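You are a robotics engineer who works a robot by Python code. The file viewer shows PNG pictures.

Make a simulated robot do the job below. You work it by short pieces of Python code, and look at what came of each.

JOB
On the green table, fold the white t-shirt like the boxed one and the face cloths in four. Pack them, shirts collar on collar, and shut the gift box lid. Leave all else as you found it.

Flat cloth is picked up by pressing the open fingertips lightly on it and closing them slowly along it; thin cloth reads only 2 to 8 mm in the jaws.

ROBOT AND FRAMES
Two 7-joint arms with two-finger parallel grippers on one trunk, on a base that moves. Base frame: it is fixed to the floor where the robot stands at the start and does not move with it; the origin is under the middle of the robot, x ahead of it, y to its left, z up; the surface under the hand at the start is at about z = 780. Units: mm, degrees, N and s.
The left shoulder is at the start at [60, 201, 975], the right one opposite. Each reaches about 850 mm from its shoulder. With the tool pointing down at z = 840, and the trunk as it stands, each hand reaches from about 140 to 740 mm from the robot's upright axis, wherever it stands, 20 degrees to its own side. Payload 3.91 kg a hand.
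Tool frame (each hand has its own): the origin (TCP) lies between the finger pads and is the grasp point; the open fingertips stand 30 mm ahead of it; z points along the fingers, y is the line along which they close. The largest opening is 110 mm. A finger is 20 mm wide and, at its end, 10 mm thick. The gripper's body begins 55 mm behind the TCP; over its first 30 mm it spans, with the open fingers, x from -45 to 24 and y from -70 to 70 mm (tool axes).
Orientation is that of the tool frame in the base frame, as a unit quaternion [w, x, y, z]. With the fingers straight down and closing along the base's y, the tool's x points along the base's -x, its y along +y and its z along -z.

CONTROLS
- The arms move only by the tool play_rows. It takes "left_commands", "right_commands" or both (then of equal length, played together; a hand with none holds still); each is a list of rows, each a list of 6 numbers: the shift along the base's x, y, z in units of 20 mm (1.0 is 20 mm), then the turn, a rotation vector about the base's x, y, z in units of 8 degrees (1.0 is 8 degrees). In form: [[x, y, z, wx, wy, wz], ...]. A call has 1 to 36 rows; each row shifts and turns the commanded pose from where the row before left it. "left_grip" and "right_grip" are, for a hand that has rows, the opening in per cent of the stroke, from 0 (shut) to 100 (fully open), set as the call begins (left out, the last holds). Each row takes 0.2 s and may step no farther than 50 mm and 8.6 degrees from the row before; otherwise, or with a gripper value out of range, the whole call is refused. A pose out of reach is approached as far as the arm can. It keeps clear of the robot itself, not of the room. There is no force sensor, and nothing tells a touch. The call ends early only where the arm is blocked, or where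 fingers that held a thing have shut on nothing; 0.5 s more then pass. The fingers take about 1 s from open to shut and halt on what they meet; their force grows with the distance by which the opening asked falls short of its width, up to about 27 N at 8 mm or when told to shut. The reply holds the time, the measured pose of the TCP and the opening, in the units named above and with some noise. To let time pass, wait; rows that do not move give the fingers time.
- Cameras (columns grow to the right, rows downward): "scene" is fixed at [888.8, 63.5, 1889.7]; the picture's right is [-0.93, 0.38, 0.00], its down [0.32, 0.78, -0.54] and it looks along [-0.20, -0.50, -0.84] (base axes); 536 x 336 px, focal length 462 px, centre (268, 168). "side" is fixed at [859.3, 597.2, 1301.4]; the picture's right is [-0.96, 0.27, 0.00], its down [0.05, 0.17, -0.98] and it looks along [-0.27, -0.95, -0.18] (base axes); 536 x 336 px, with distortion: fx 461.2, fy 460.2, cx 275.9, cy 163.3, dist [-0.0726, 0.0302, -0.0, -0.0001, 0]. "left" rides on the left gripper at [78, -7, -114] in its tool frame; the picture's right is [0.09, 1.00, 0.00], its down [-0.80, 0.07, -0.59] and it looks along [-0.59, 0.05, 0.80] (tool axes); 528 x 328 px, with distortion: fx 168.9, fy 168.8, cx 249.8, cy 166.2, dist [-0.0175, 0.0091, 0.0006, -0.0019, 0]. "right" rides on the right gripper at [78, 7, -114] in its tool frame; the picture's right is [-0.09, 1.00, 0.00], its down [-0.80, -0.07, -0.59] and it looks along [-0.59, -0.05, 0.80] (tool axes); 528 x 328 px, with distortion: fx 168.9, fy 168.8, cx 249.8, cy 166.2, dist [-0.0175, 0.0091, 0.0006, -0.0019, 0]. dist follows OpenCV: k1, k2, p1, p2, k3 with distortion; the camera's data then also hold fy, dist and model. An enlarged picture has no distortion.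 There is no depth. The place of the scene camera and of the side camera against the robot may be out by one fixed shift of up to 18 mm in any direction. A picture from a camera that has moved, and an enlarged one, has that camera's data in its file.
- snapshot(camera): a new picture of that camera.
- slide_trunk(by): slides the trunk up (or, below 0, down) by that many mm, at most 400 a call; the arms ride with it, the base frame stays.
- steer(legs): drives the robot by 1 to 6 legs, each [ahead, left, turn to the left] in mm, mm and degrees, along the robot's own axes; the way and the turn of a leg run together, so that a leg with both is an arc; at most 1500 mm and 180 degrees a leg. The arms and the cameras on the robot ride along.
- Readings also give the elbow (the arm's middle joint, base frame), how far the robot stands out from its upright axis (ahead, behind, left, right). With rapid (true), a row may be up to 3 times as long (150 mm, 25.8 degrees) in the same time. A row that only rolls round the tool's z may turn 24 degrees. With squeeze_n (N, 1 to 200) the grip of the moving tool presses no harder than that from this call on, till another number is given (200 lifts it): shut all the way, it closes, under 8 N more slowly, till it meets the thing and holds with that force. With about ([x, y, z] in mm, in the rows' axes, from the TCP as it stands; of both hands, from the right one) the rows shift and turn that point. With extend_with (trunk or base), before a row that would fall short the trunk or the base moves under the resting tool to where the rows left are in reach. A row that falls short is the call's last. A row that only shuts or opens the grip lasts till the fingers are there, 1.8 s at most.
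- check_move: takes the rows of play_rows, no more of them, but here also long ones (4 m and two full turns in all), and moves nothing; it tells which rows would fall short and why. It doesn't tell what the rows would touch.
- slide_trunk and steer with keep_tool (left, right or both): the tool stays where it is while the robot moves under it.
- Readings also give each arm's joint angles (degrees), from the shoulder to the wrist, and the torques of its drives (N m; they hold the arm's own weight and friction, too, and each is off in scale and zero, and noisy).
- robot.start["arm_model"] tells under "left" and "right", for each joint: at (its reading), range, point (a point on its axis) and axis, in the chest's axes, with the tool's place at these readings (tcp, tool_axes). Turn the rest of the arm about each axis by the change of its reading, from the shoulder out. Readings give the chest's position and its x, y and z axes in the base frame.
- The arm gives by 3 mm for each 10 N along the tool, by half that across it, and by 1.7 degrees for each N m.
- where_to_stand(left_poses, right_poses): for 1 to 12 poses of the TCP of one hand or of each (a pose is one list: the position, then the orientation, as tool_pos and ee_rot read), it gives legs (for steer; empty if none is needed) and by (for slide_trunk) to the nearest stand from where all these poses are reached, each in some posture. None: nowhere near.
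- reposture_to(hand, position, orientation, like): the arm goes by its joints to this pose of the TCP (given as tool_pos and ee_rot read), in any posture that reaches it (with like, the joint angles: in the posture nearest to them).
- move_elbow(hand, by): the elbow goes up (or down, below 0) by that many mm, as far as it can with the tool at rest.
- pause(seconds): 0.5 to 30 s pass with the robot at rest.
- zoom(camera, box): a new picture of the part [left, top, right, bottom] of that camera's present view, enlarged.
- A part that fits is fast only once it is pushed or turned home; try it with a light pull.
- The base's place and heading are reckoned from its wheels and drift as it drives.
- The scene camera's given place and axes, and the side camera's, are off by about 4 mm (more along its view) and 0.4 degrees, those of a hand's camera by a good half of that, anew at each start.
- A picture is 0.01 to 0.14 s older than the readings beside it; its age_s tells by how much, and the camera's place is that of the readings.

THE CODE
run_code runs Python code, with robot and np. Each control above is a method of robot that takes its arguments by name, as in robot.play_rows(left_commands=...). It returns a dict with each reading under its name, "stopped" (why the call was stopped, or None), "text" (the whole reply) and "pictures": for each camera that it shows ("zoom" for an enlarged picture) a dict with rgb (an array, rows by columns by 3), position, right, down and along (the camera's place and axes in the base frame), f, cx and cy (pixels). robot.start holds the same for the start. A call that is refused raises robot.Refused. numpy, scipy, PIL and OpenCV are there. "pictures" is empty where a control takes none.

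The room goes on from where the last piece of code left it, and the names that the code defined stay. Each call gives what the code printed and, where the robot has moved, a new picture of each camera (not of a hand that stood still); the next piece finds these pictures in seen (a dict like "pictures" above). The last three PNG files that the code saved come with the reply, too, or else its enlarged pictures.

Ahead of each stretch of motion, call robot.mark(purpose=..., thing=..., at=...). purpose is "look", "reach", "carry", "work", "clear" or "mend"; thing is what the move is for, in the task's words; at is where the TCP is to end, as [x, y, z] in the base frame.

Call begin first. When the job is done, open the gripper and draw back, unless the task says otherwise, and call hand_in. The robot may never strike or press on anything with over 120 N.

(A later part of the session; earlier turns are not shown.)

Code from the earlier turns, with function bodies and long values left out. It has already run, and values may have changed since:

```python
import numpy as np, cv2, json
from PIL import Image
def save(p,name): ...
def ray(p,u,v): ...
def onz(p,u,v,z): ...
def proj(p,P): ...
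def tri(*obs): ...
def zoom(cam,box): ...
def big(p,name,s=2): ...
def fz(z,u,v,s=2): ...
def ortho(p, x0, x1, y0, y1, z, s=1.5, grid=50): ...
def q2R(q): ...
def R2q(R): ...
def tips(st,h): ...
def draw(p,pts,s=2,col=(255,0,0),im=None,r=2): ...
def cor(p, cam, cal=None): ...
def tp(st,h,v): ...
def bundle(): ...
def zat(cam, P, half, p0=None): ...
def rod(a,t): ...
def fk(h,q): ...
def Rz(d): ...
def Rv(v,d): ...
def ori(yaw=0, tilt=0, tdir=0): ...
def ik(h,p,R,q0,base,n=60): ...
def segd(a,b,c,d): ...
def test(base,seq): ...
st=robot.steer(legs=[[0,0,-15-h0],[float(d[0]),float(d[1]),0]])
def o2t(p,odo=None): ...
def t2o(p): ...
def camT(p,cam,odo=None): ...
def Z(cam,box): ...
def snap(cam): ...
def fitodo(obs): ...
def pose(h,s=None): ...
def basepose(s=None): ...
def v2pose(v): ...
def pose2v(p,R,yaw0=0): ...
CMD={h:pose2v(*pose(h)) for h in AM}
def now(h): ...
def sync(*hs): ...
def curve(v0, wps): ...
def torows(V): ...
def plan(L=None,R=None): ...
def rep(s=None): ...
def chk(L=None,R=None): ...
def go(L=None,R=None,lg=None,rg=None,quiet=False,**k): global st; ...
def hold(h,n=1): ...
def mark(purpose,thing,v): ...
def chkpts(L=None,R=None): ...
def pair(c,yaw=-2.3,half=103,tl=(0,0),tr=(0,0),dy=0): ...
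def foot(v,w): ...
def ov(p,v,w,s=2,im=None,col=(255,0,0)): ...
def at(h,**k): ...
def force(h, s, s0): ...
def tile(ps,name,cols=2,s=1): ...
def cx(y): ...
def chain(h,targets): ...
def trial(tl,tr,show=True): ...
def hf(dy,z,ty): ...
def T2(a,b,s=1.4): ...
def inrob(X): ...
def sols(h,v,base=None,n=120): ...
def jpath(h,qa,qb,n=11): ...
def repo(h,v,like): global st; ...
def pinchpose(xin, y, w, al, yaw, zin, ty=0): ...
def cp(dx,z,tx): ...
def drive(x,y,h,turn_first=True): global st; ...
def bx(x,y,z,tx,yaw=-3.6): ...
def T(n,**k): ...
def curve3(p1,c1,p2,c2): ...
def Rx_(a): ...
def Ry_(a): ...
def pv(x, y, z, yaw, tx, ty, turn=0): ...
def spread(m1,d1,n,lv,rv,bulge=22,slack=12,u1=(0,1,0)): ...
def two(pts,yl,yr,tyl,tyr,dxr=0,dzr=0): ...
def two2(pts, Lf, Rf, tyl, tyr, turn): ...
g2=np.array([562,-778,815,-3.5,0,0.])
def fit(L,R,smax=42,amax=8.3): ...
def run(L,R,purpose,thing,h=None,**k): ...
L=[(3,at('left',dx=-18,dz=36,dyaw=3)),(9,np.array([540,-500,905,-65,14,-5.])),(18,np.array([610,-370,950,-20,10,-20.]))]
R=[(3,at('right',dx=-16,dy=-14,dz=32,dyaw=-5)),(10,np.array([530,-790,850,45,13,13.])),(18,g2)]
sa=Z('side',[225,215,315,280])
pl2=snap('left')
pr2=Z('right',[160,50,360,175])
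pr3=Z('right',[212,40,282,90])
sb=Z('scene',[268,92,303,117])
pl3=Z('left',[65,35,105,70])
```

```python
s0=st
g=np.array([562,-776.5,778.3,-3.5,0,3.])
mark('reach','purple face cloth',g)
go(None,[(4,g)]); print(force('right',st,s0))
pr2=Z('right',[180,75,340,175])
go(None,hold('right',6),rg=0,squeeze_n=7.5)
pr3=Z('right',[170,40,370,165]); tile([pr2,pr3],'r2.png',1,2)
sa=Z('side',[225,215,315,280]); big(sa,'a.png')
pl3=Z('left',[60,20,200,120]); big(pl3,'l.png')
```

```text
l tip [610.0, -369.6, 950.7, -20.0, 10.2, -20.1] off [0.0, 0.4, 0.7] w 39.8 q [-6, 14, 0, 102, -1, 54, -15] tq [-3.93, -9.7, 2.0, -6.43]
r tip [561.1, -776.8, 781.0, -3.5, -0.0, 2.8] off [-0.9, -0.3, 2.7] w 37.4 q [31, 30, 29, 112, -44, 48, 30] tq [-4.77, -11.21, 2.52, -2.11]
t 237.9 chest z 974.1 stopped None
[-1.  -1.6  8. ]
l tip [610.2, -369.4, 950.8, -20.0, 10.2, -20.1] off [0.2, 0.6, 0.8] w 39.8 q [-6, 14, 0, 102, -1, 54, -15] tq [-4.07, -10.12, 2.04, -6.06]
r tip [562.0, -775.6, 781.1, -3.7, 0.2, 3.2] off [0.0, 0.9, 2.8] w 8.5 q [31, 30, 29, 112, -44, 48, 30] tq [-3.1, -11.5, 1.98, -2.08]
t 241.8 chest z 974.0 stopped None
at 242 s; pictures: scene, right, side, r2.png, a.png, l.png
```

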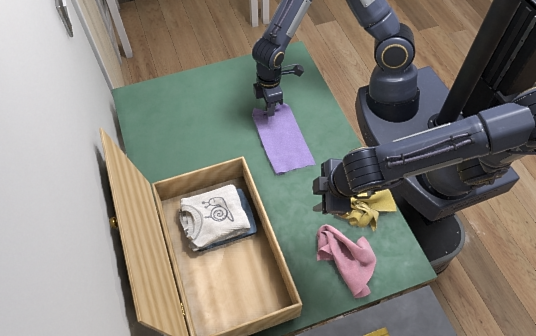

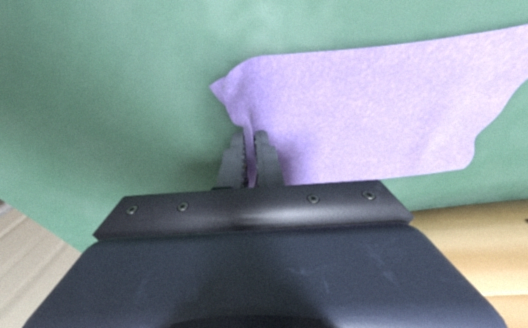

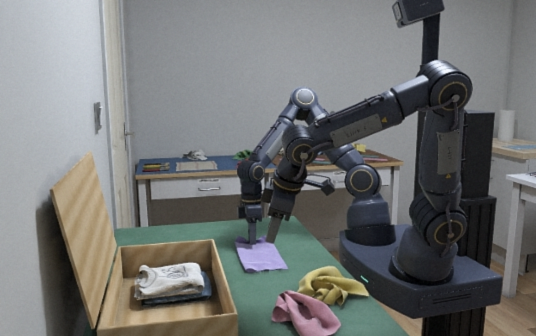

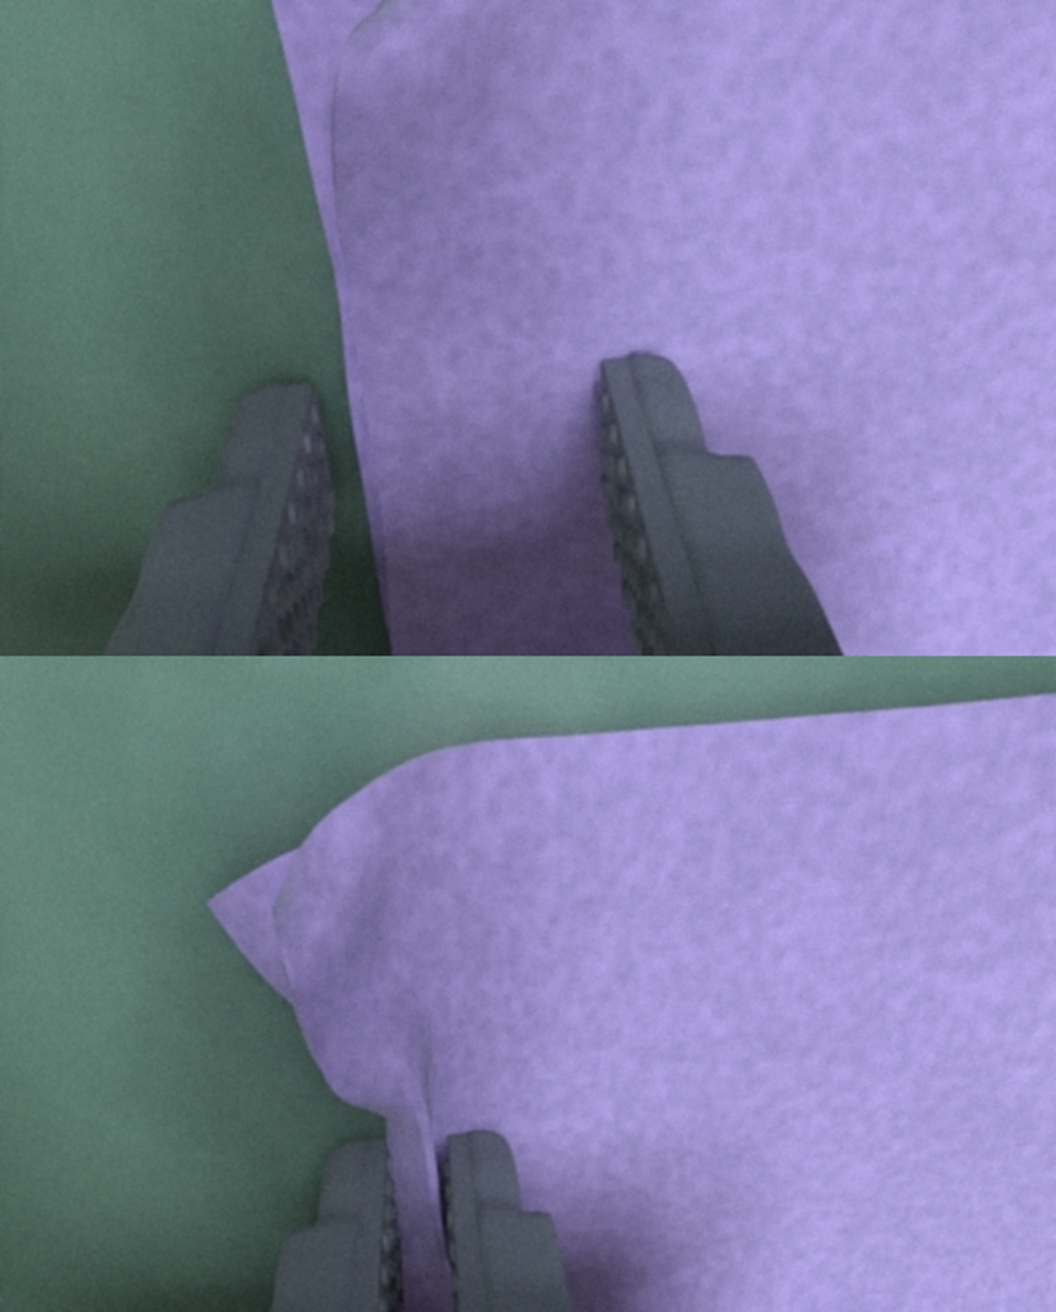

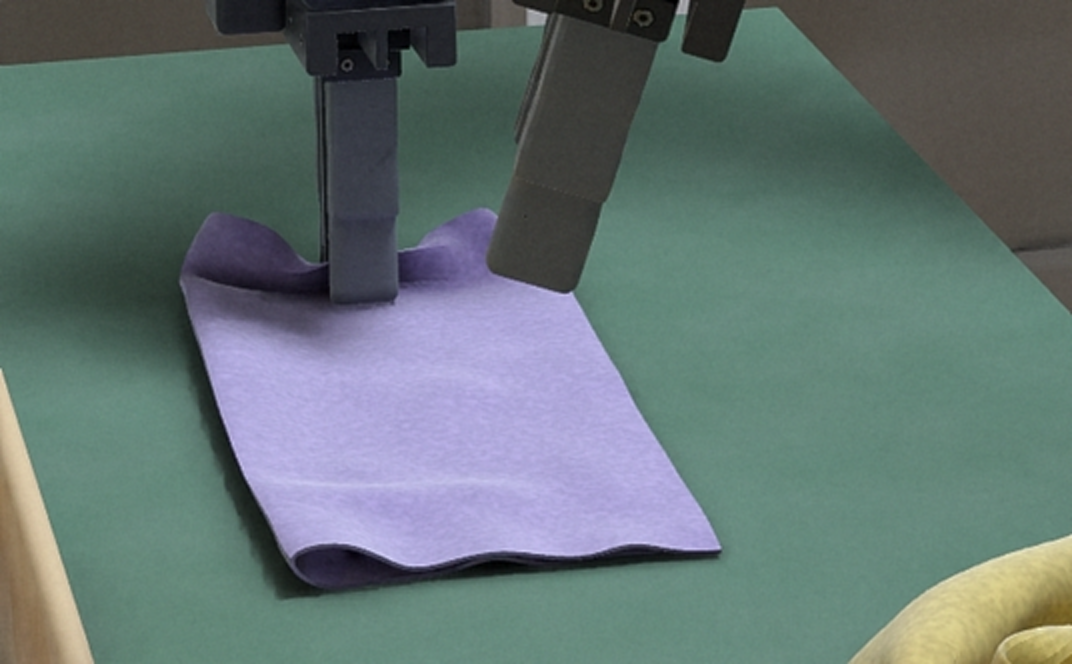

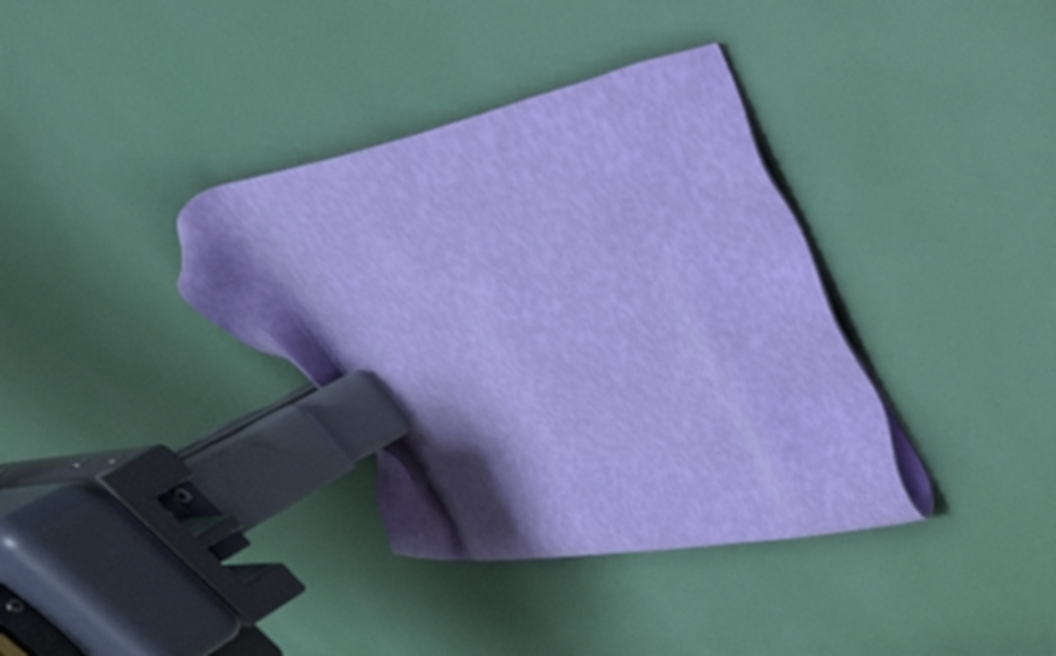

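```python
N=T('near',pl3=(718,43),sa=(720,548));F=T('far',pl3=(930,513),sa=(293,565))
M=(N+F)/2; ang=np.degrees(np.arctan2(F[1]-N[1],F[0]-N[0]));print(M.round(1),ang)
g0=CMD['right'].copy(); u=(M-g0[:3])[:2];Ln=np.linalg.norm(u);u/=Ln;print(Ln,np.degrees(np.arctan2(u[0],u[1])))
def along(s,z,lean,yaw=-3.5): return pv(g0[0]+u[0]*s,g0[1]+u[1]*s,z,0,0,lean,yaw)
R=[(2,along(6,800,2)),(5,along(35,838,-5)),(9,along(88,860,-14)),(13,along(142,838,-22)),(17,along(Ln-40,808,-26))]
L=[(12,at('left',dy=25))]
run(L,R,'work','purple face cloth',squeeze_n=200)
pr3=Z('right',[130,30,390,190]); big(pr3,'r2.png')
sa=Z('side',[225,215,315,280]); big(sa,'a.png')
pl3=Z('left',[60,20,200,120]); big(pl3,'l.png')
```

```text
near [512.0, -551.0, 779.0] [0.6, 0.6]
far [630.0, -560.0, 785.0] [0.7, 0.7]
[ 571.4 -555.4  782.1] -4.220240539923047
221.29574352659122 2.438019595222901
left_commands 17 max step 2.7 0.0
right_commands 17 max step 18.3 2.7
every row is in reach
l tip [609.3, -345.1, 950.6, -20.0, 10.2, -20.1] off [-0.7, -0.1, 0.6] w 39.8 q [-4, 13, -1, 102, 0, 56, -19] tq [-4.26, -10.56, 2.15, -5.87]
r tip [569.4, -595.4, 808.0, -3.7, -1.7, -26.1] off [-0.3, -0.0, -0.0] w 4.4 q [-15, 52, 25, 96, -54, 81, 72] tq [-6.34, -15.7, 3.56, -3.73]
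t 246.3 chest z 974.0 stopped None
at 246 s; pictures: scene, right, left, side, r2.png, a.png, l.png
```

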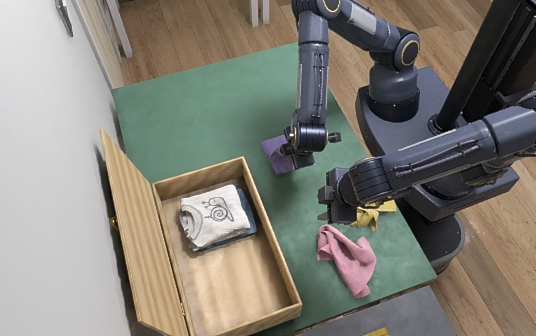

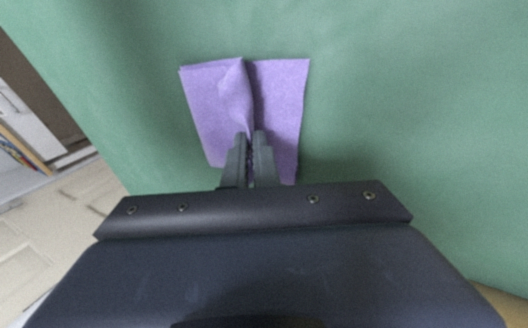

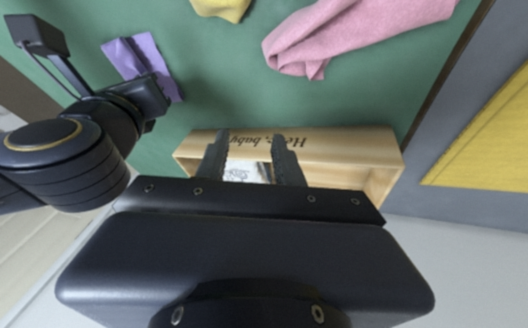

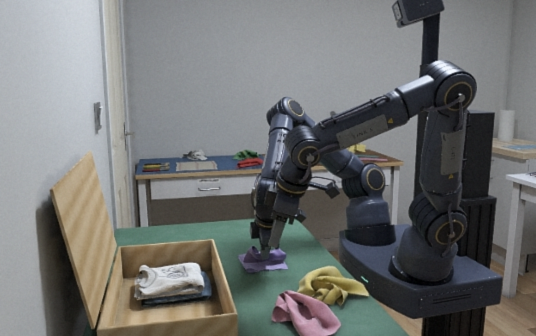

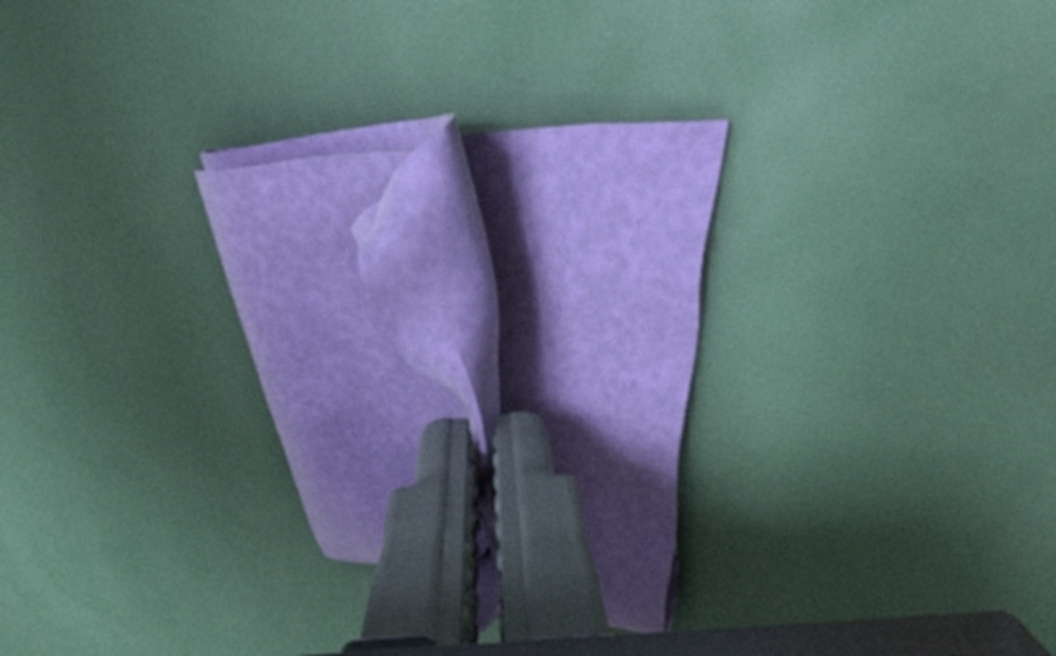

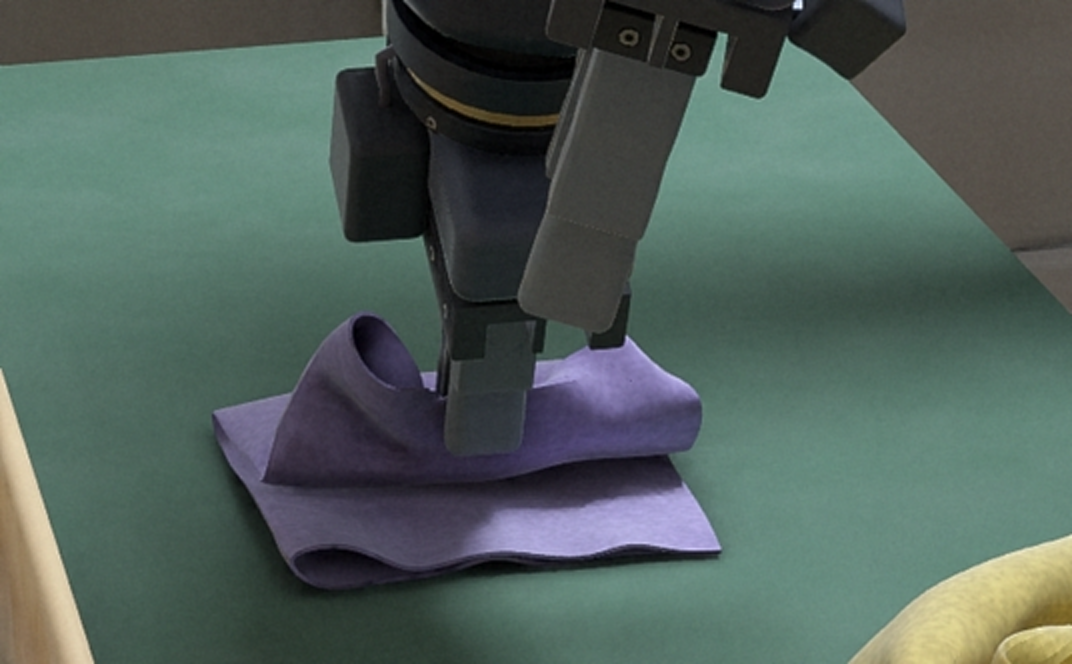

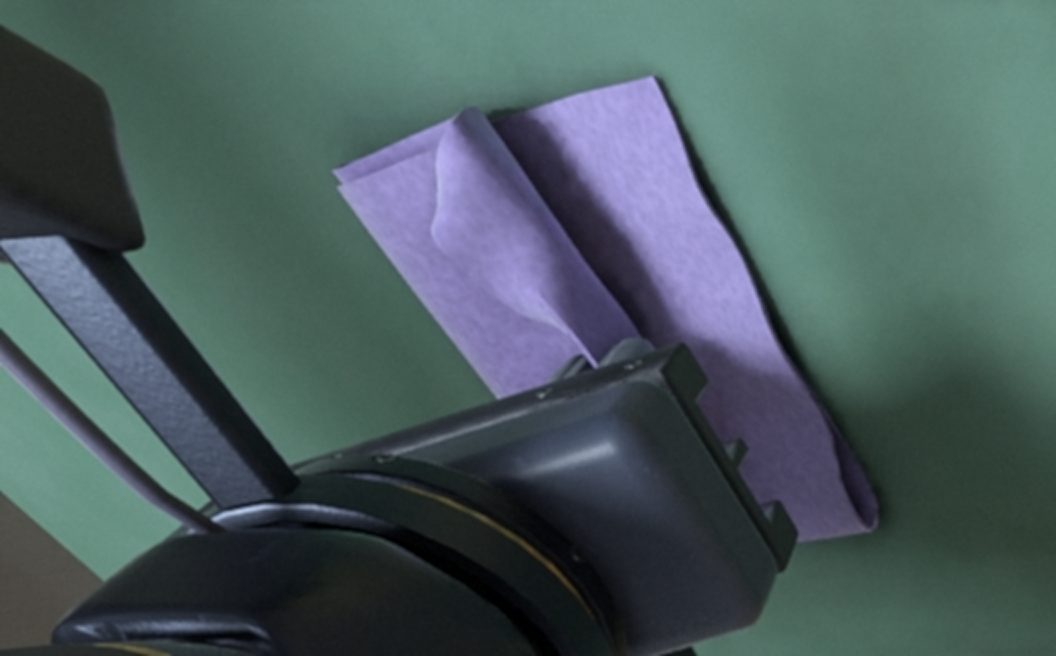

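```python
N=T('near',pl3=(654,76),sa=(720,548),pr3=(728,120))
Fn=T('fold near',pl3=(335,172),pr3=(202,153))
Ff=T('fold far',sa=(213,413),pr3=(325,555))
Cn=T('curl near',pl3=(465,108),pr3=(450,115))
print(np.linalg.norm((Fn-N)[:2]),np.linalg.norm((Ff-F)[:2]))
```

```text
near [512.0, -551.0, 779.0] [0.5, 0.5, 0.1]
fold near [505.0, -674.0, 786.0] [0.3, 0.3]
fold far [628.0, -681.0, 782.0] [0.9, 0.9]
curl near [505.0, -598.0, 796.0] [0.0, 0.0]
122.80474421409951 121.12684477521518
at 246 s; pictures: none, as the robot has not moved
```

```python
e=along(Ln-34,799,-27)
mark('work','purple face cloth',e);go(None,[(2,e)],quiet=True)
mark('clear','purple face cloth',along(Ln+20,830,0))
go(None,[(2,e)],rg=28,quiet=True)
R=[(3,along(Ln-16,796,-16)),(7,along(Ln+16,795,-3)),(10,along(Ln+26,830,2))]
run(None,R,'clear','purple face cloth')
pr3=Z('right',[90,30,350,190]); big(pr3,'r2.png')
sa=Z('side',[225,215,315,280]); big(sa,'a.png')
pl3=Z('left',[60,20,200,120]); big(pl3,'l.png')
```

```text
right_commands 10 max step 16.3 4.1
every row is in reach
l tip [609.3, -345.3, 950.7, -20.0, 10.2, -20.1] off [-0.7, -0.3, 0.7] w 39.8 q [-4, 13, -1, 102, 0, 55, -19] tq [-4.05, -9.76, 2.05, -6.28]
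r tip [571.6, -530.6, 830.2, -3.7, 0.2, 1.8] off [-0.9, -1.2, 0.2] w 28.6 q [-3, 45, 36, 100, -47, 62, 67] tq [-6.56, -14.76, 4.83, -3.92]
t 250.7 chest z 974.7 stopped None
at 251 s; pictures: scene, right, side, r2.png, a.png, l.png
```

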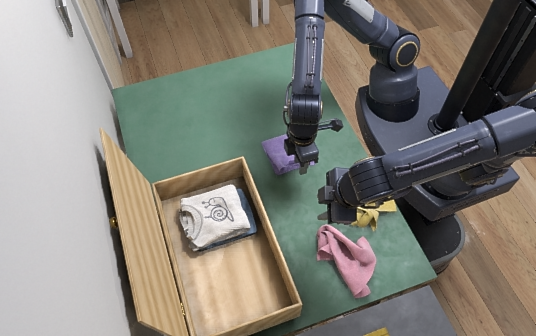

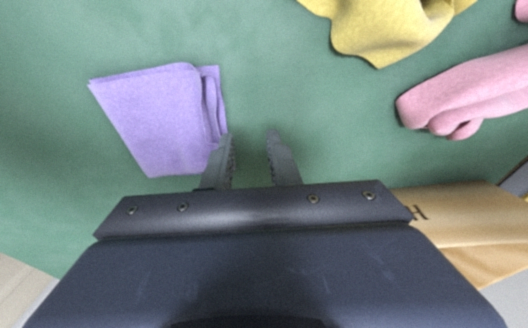

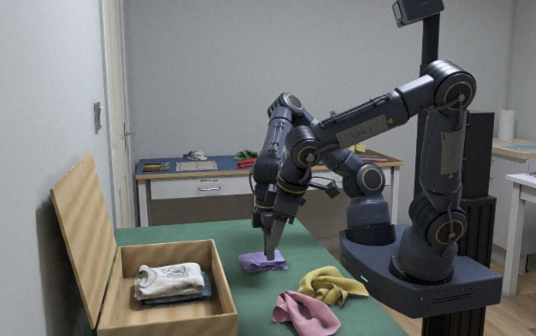

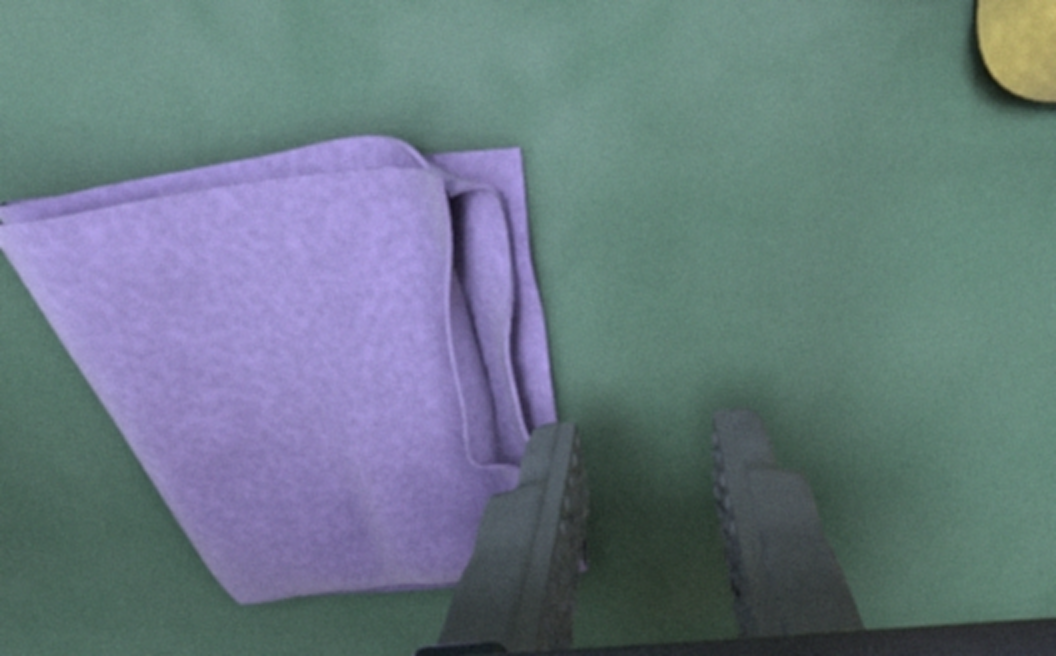

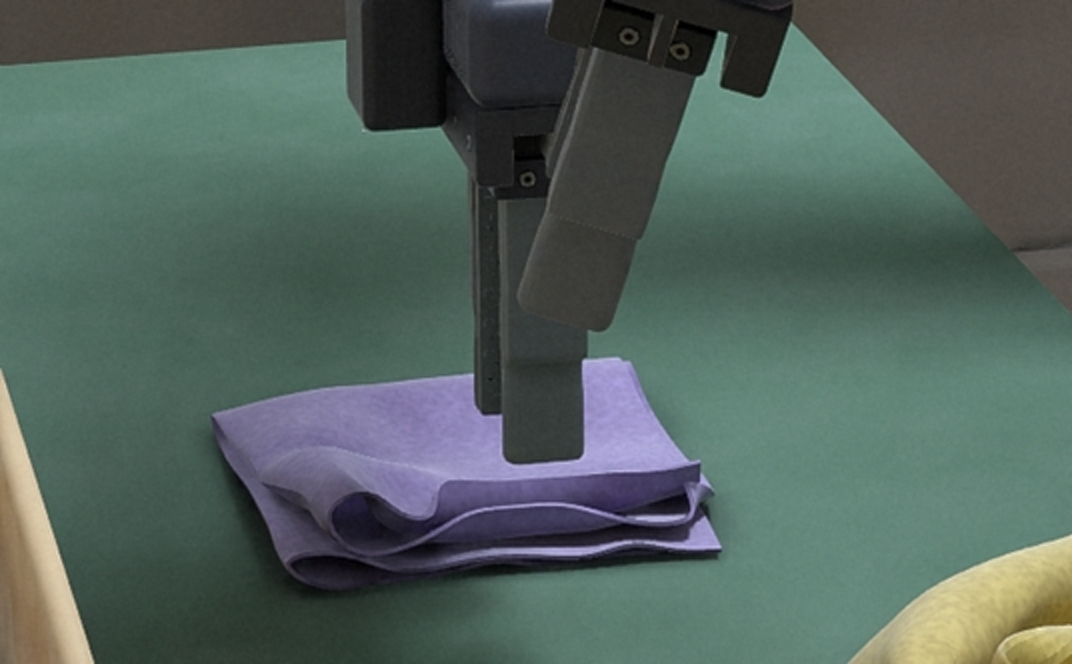

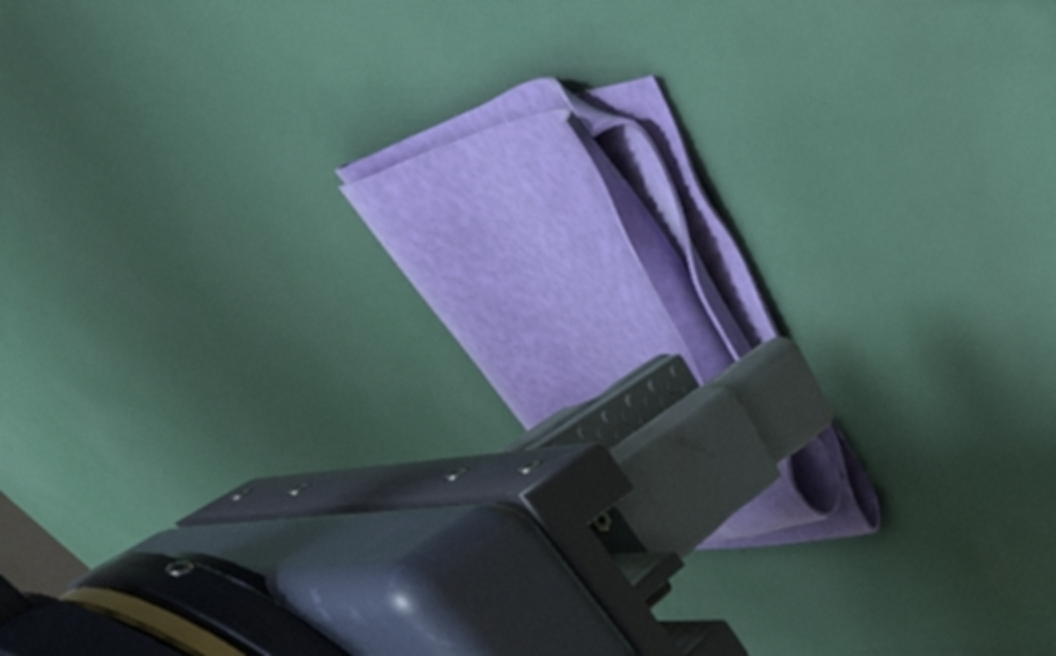

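```python
gp=pv(566.5,-664.5,800,0,0,5,-3.4)
L=[(3,at('left',dy=-5)),(10,np.array([585,-530,915,-10,5,-8.])),(14,np.array([569,-650,855,-4,0,2.])),(17,gp)]
R=[(3,at('right',dz=45,dy=-50)),(9,np.array([520,-790,915,25,5,14.])),(14,np.array([490,-870,920,50,8,22.]))]
run(L,R,'reach','purple face cloth',h='left',lg=33)
pl3=Z('left',[130,40,390,200]); Image.fromarray(ov(pl3,pv(566.5,-664.5,782,0,0,5,-3.4),33)).save('l.png')
sb=Z('scene',[300,150,420,310]); big(sb,'b.png')
sa=Z('side',[225,215,315,280]); big(sa,'a.png')
```

```text
left_commands 20 max step 32.3 3.0
right_commands 20 max step 39.1 5.9
every row is in reach
l tip [566.1, -664.6, 801.1, -3.1, 0.3, 5.2] off [-0.4, -0.1, 1.1] w 33.0 q [-48, 62, -4, 75, -16, 62, 53] tq [-4.73, -19.22, 0.76, -5.42]
r tip [490.0, -870.2, 919.9, 49.8, 8.0, 22.0] off [-0.0, -0.2, -0.1] w 28.6 q [74, 2, 42, 108, 5, 65, -86] tq [-2.54, -10.44, 2.27, -5.01]
t 255.9 chest z 974.0 stopped None
at 256 s; pictures: scene, right, left, side, l.png, b.png, a.png
```

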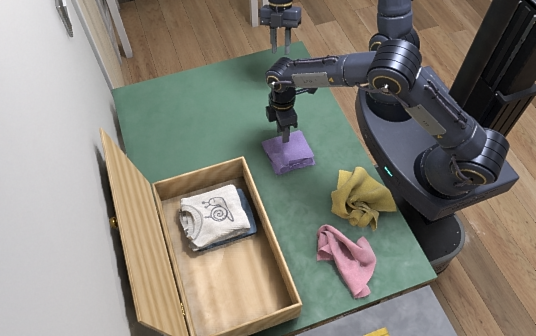

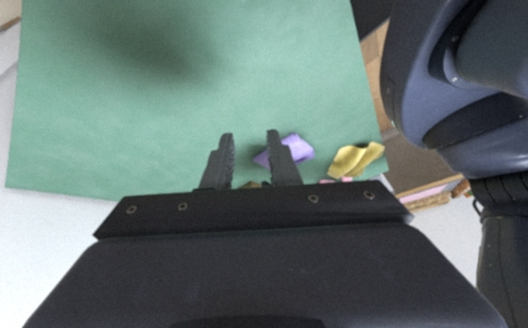

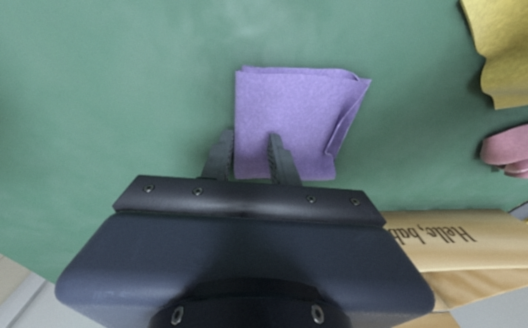

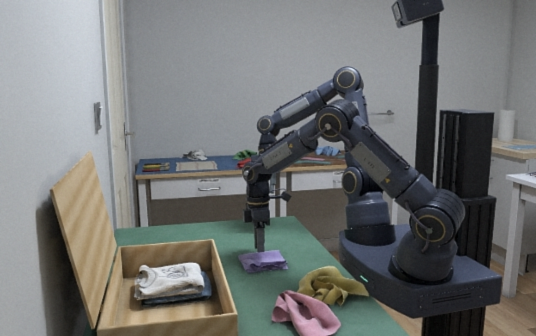

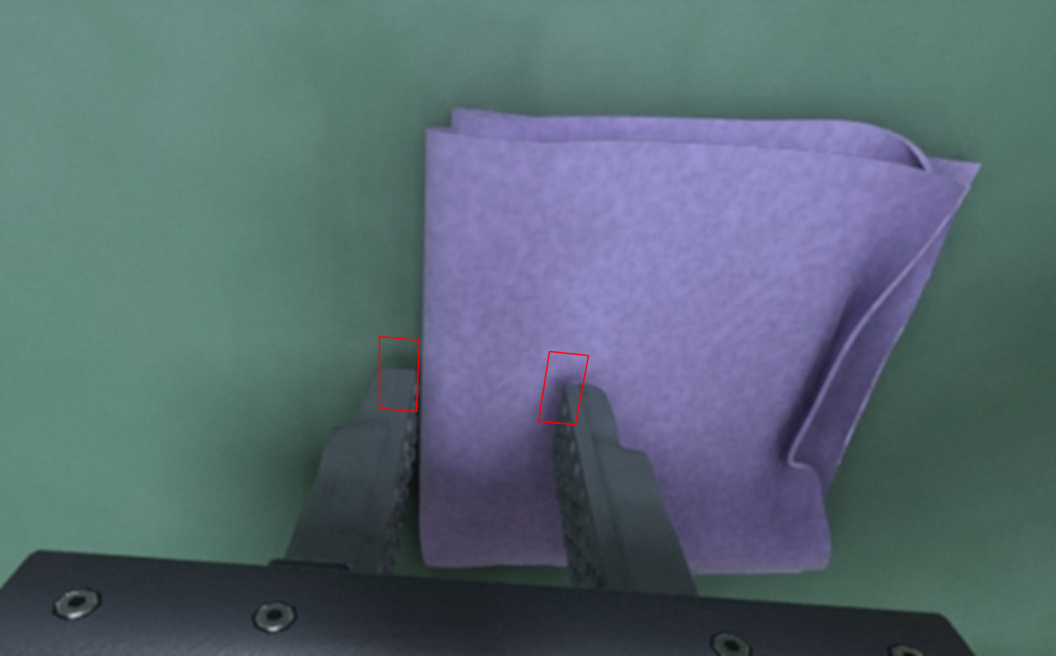

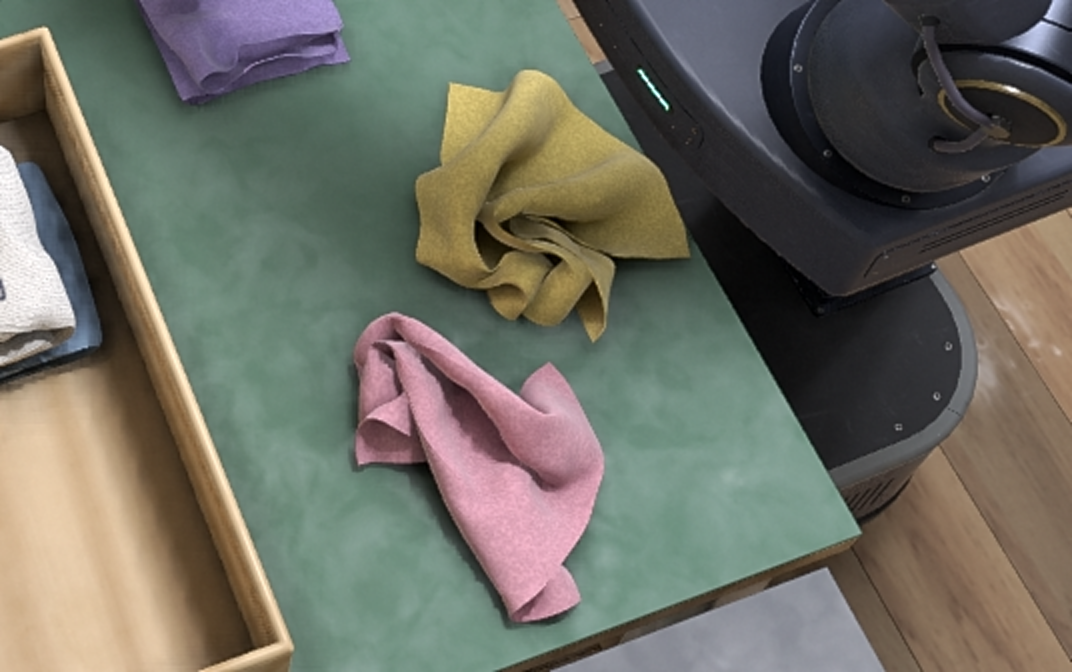

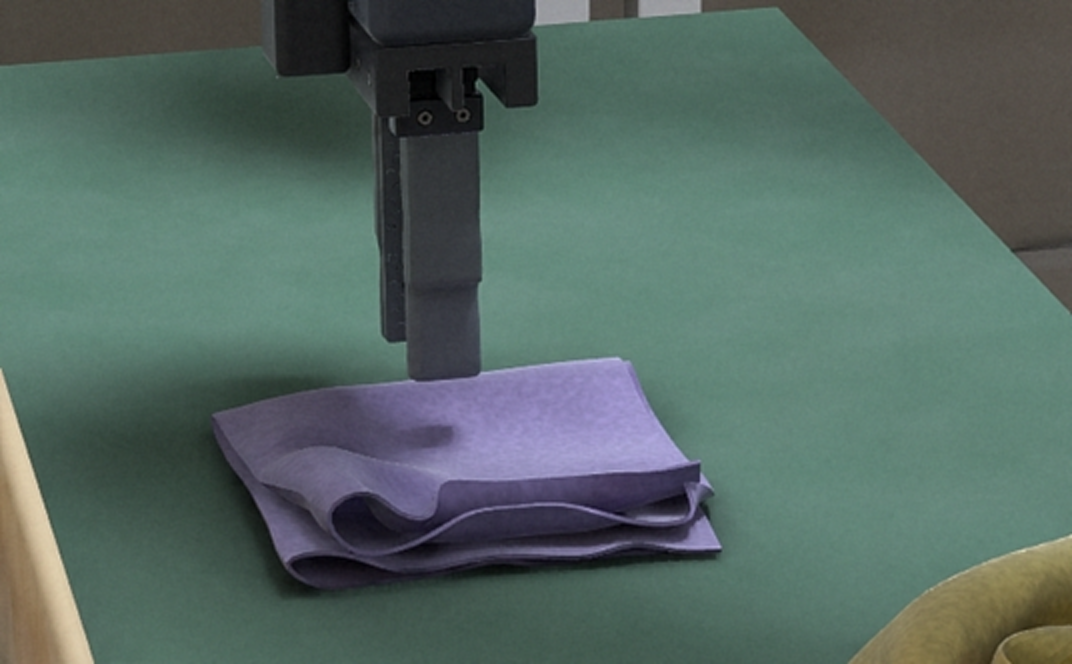

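```python
ysb=Z('scene',[320,160,405,235]); ysa=Z('side',[285,258,380,315]); psb=Z('scene',[305,218,390,303]); psa=Z('side',[262,282,352,336])
s0=st
g=pv(566.5,-667,779.8,0,0,5,-3.4)
mark('reach','purple face cloth',g)
go([(3,g)],None); print(force('left',st,s0))
pl2=Z('left',[180,75,340,175])
go(hold('left',6),None,lg=0,squeeze_n=7.5)
pl3=Z('left',[170,40,370,165]); tile([pl2,pl3],'l.png',1,2)
sa=Z('side',[225,215,315,280]); big(sa,'a.png')
pr3=Z('right',[240,115,330,180]); big(pr3,'r.png')
```

```text
l tip [565.7, -666.1, 782.1, -3.1, 0.3, 5.2] off [-0.8, 0.9, 2.3] w 32.6 q [-48, 64, -4, 75, -16, 60, 53] tq [-4.88, -18.01, 0.74, -4.64]
r tip [489.9, -870.2, 920.0, 49.7, 8.0, 22.0] off [-0.1, -0.2, -0.0] w 28.6 q [74, 2, 42, 108, 5, 65, -86] tq [-2.32, -10.49, 2.34, -4.82]
t 256.8 chest z 974.1 stopped None
[0.4 0.4 2.5]
l tip [566.0, -667.5, 782.7, -3.2, 0.3, 5.0] off [-0.5, -0.5, 2.9] w 10.5 q [-48, 64, -4, 75, -16, 60, 53] tq [-4.25, -16.17, 0.45, -3.78]
r tip [489.9, -870.3, 919.9, 49.7, 8.0, 22.0] off [-0.1, -0.3, -0.1] w 28.6 q [74, 2, 42, 108, 5, 65, -86] tq [-2.15, -10.34, 2.26, -4.92]
t 260.3 chest z 974.0 stopped None
at 260 s; pictures: scene, left, side, l.png, a.png, r.png
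```

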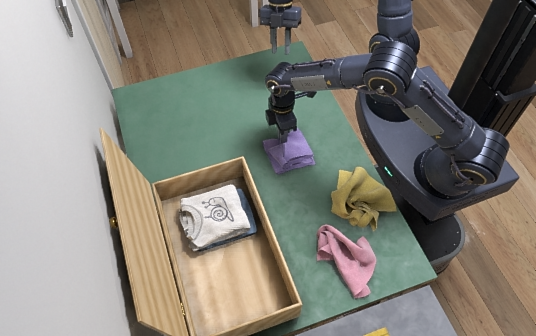

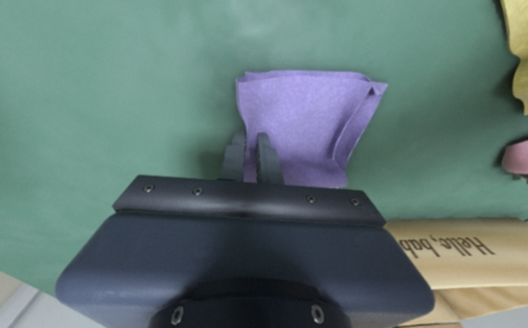

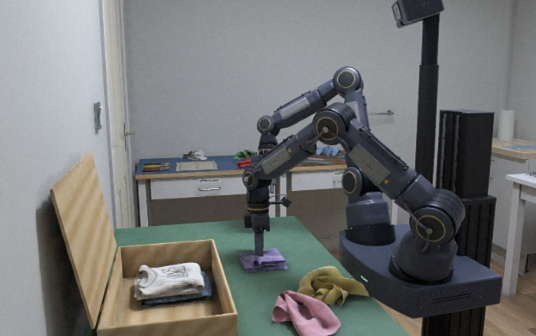

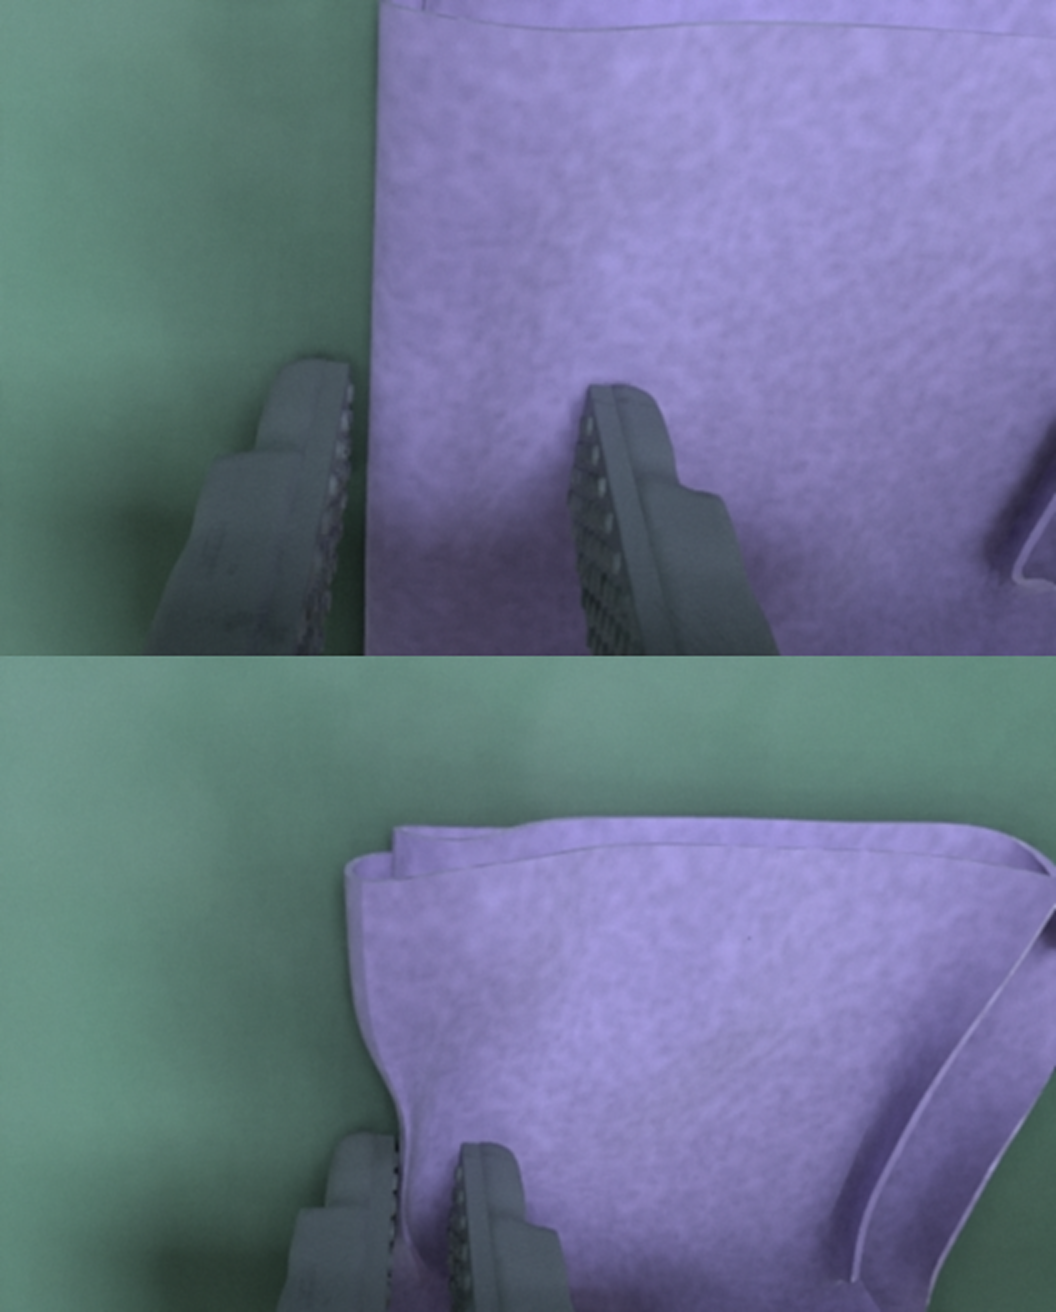

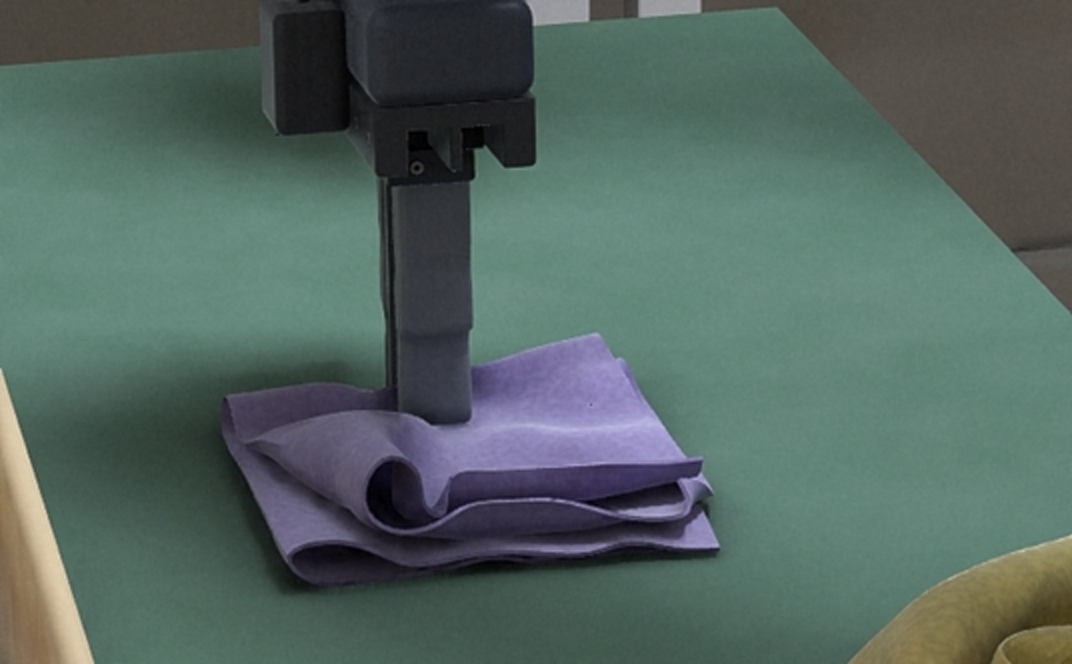

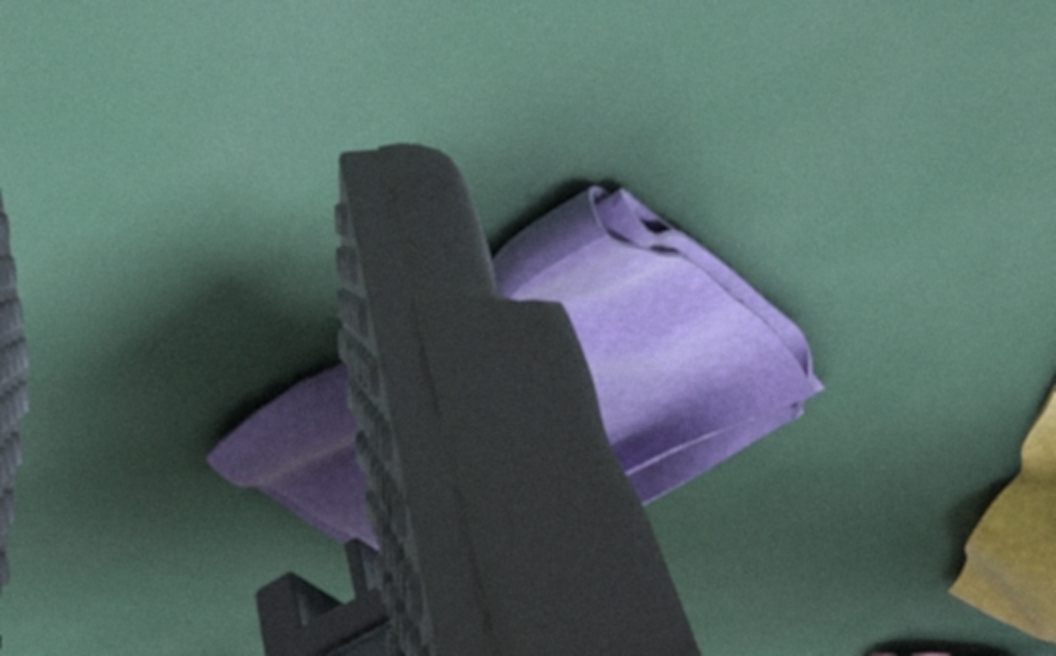

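```python
go(hold('left',3),None,lg=0,squeeze_n=200)
pl3=Z('left',[200,55,320,165]); big(pl3,'l.png')
pr3=Z('right',[265,125,325,170]); big(pr3,'r.png')
```

```text
l tip [566.3, -667.6, 783.8, -3.2, 0.5, 5.0] off [-0.2, -0.6, 4.0] w 5.4 q [-48, 64, -4, 75, -16, 60, 53] tq [-4.31, -15.03, 0.54, -3.22]
r tip [489.9, -870.3, 919.9, 49.7, 8.0, 22.0] off [-0.1, -0.3, -0.1] w 28.6 q [74, 2, 42, 108, 5, 65, -86] tq [-2.26, -9.84, 2.47, -5.09]
t 261.0 chest z 974.1 stopped None
at 261 s; pictures: scene, left, side, l.png, r.png
```

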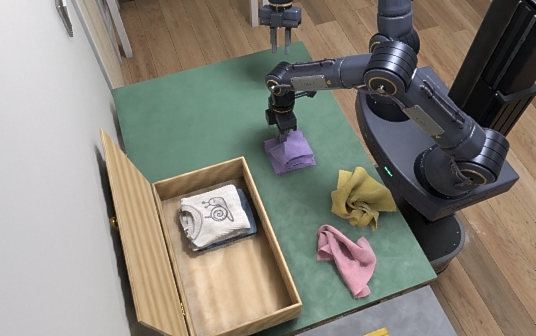

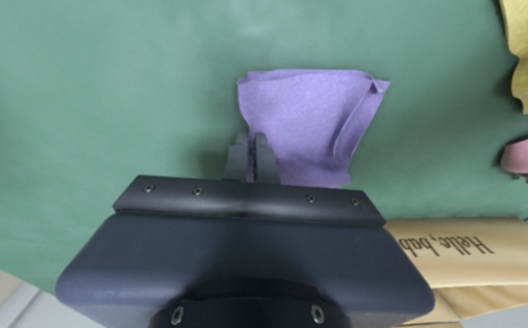

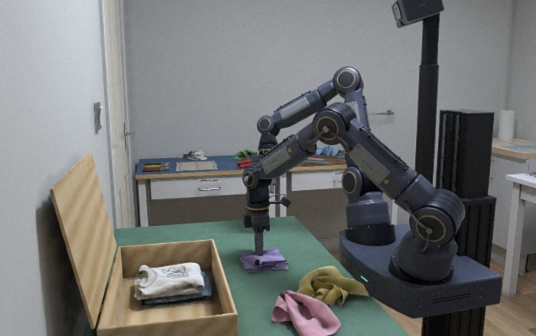

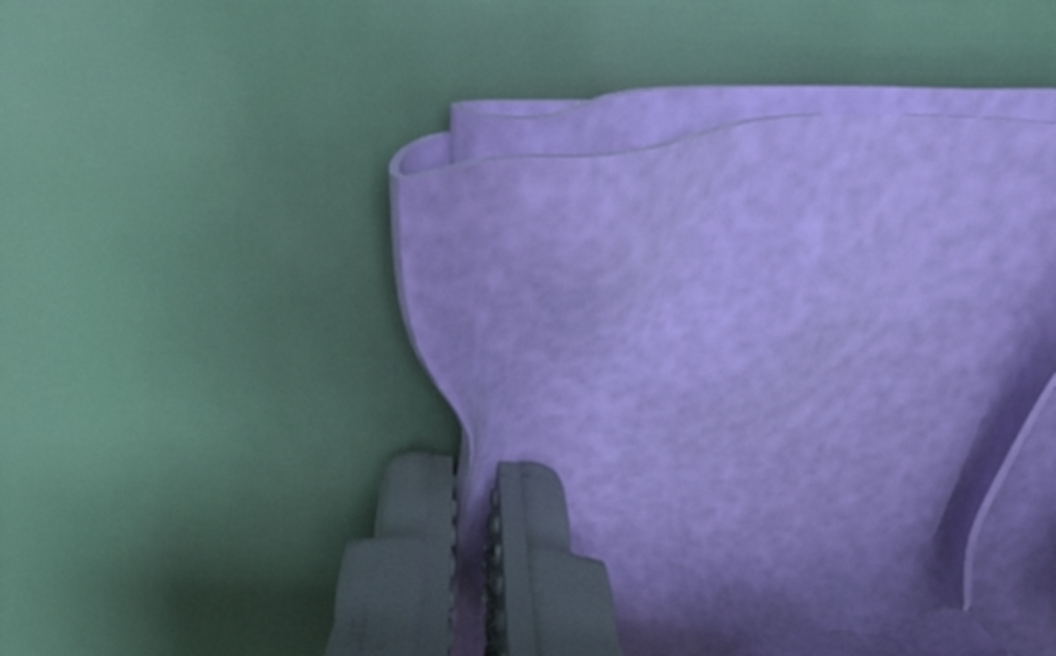

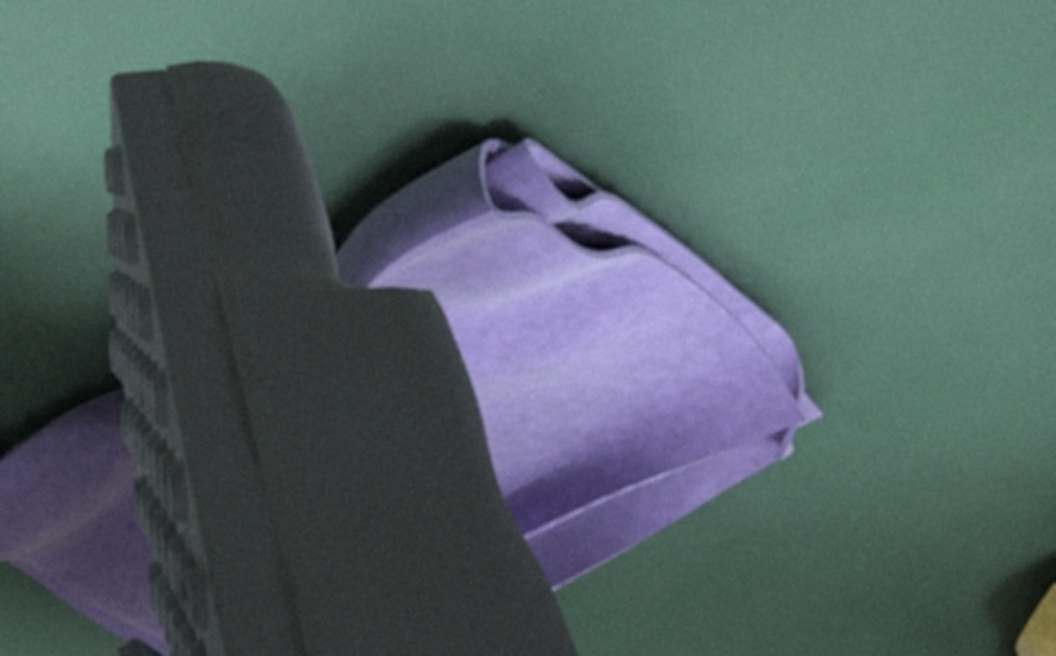

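```python
over=pv(818,-232,935,0,7,3,-2.3)
L=[(2,at('left',z=800,dy=4)),(6,pv(575,-625,890,0,2,2,-3)),(11,pv(640,-490,995,0,8,0,-3)),(16,pv(760,-310,1012,0,11,0,-2.3)),(19,pv(812,-245,990,0,10,1,-2.3)),(23,over),(25,over)]
run(L,None,'carry','purple face cloth',h='left')
sa=Z('side',[110,205,260,336]); big(sa,'a.png')
sb=Z('scene',[180,200,310,336]); big(sb,'b.png')
pl3=Z('left',[150,30,370,170]); big(pl3,'l.png')
```

```text
left_commands 30 max step 40.1 1.2
every row is in reach
l tip [817.7, -231.5, 936.3, -2.1, 7.1, 2.6] off [-0.3, 0.5, 1.3] w 2.7 q [-2, 52, -10, 37, -15, 82, -5] tq [-7.03, -19.8, 0.66, -7.12]
r tip [490.0, -869.7, 920.1, 49.8, 8.0, 22.0] off [-0.0, 0.3, 0.1] w 28.6 q [74, 2, 42, 108, 5, 65, -86] tq [-2.62, -9.97, 2.5, -4.95]
t 267.2 chest z 974.0 stopped None
at 268 s; pictures: scene, left, side, a.png, b.png, l.png
```

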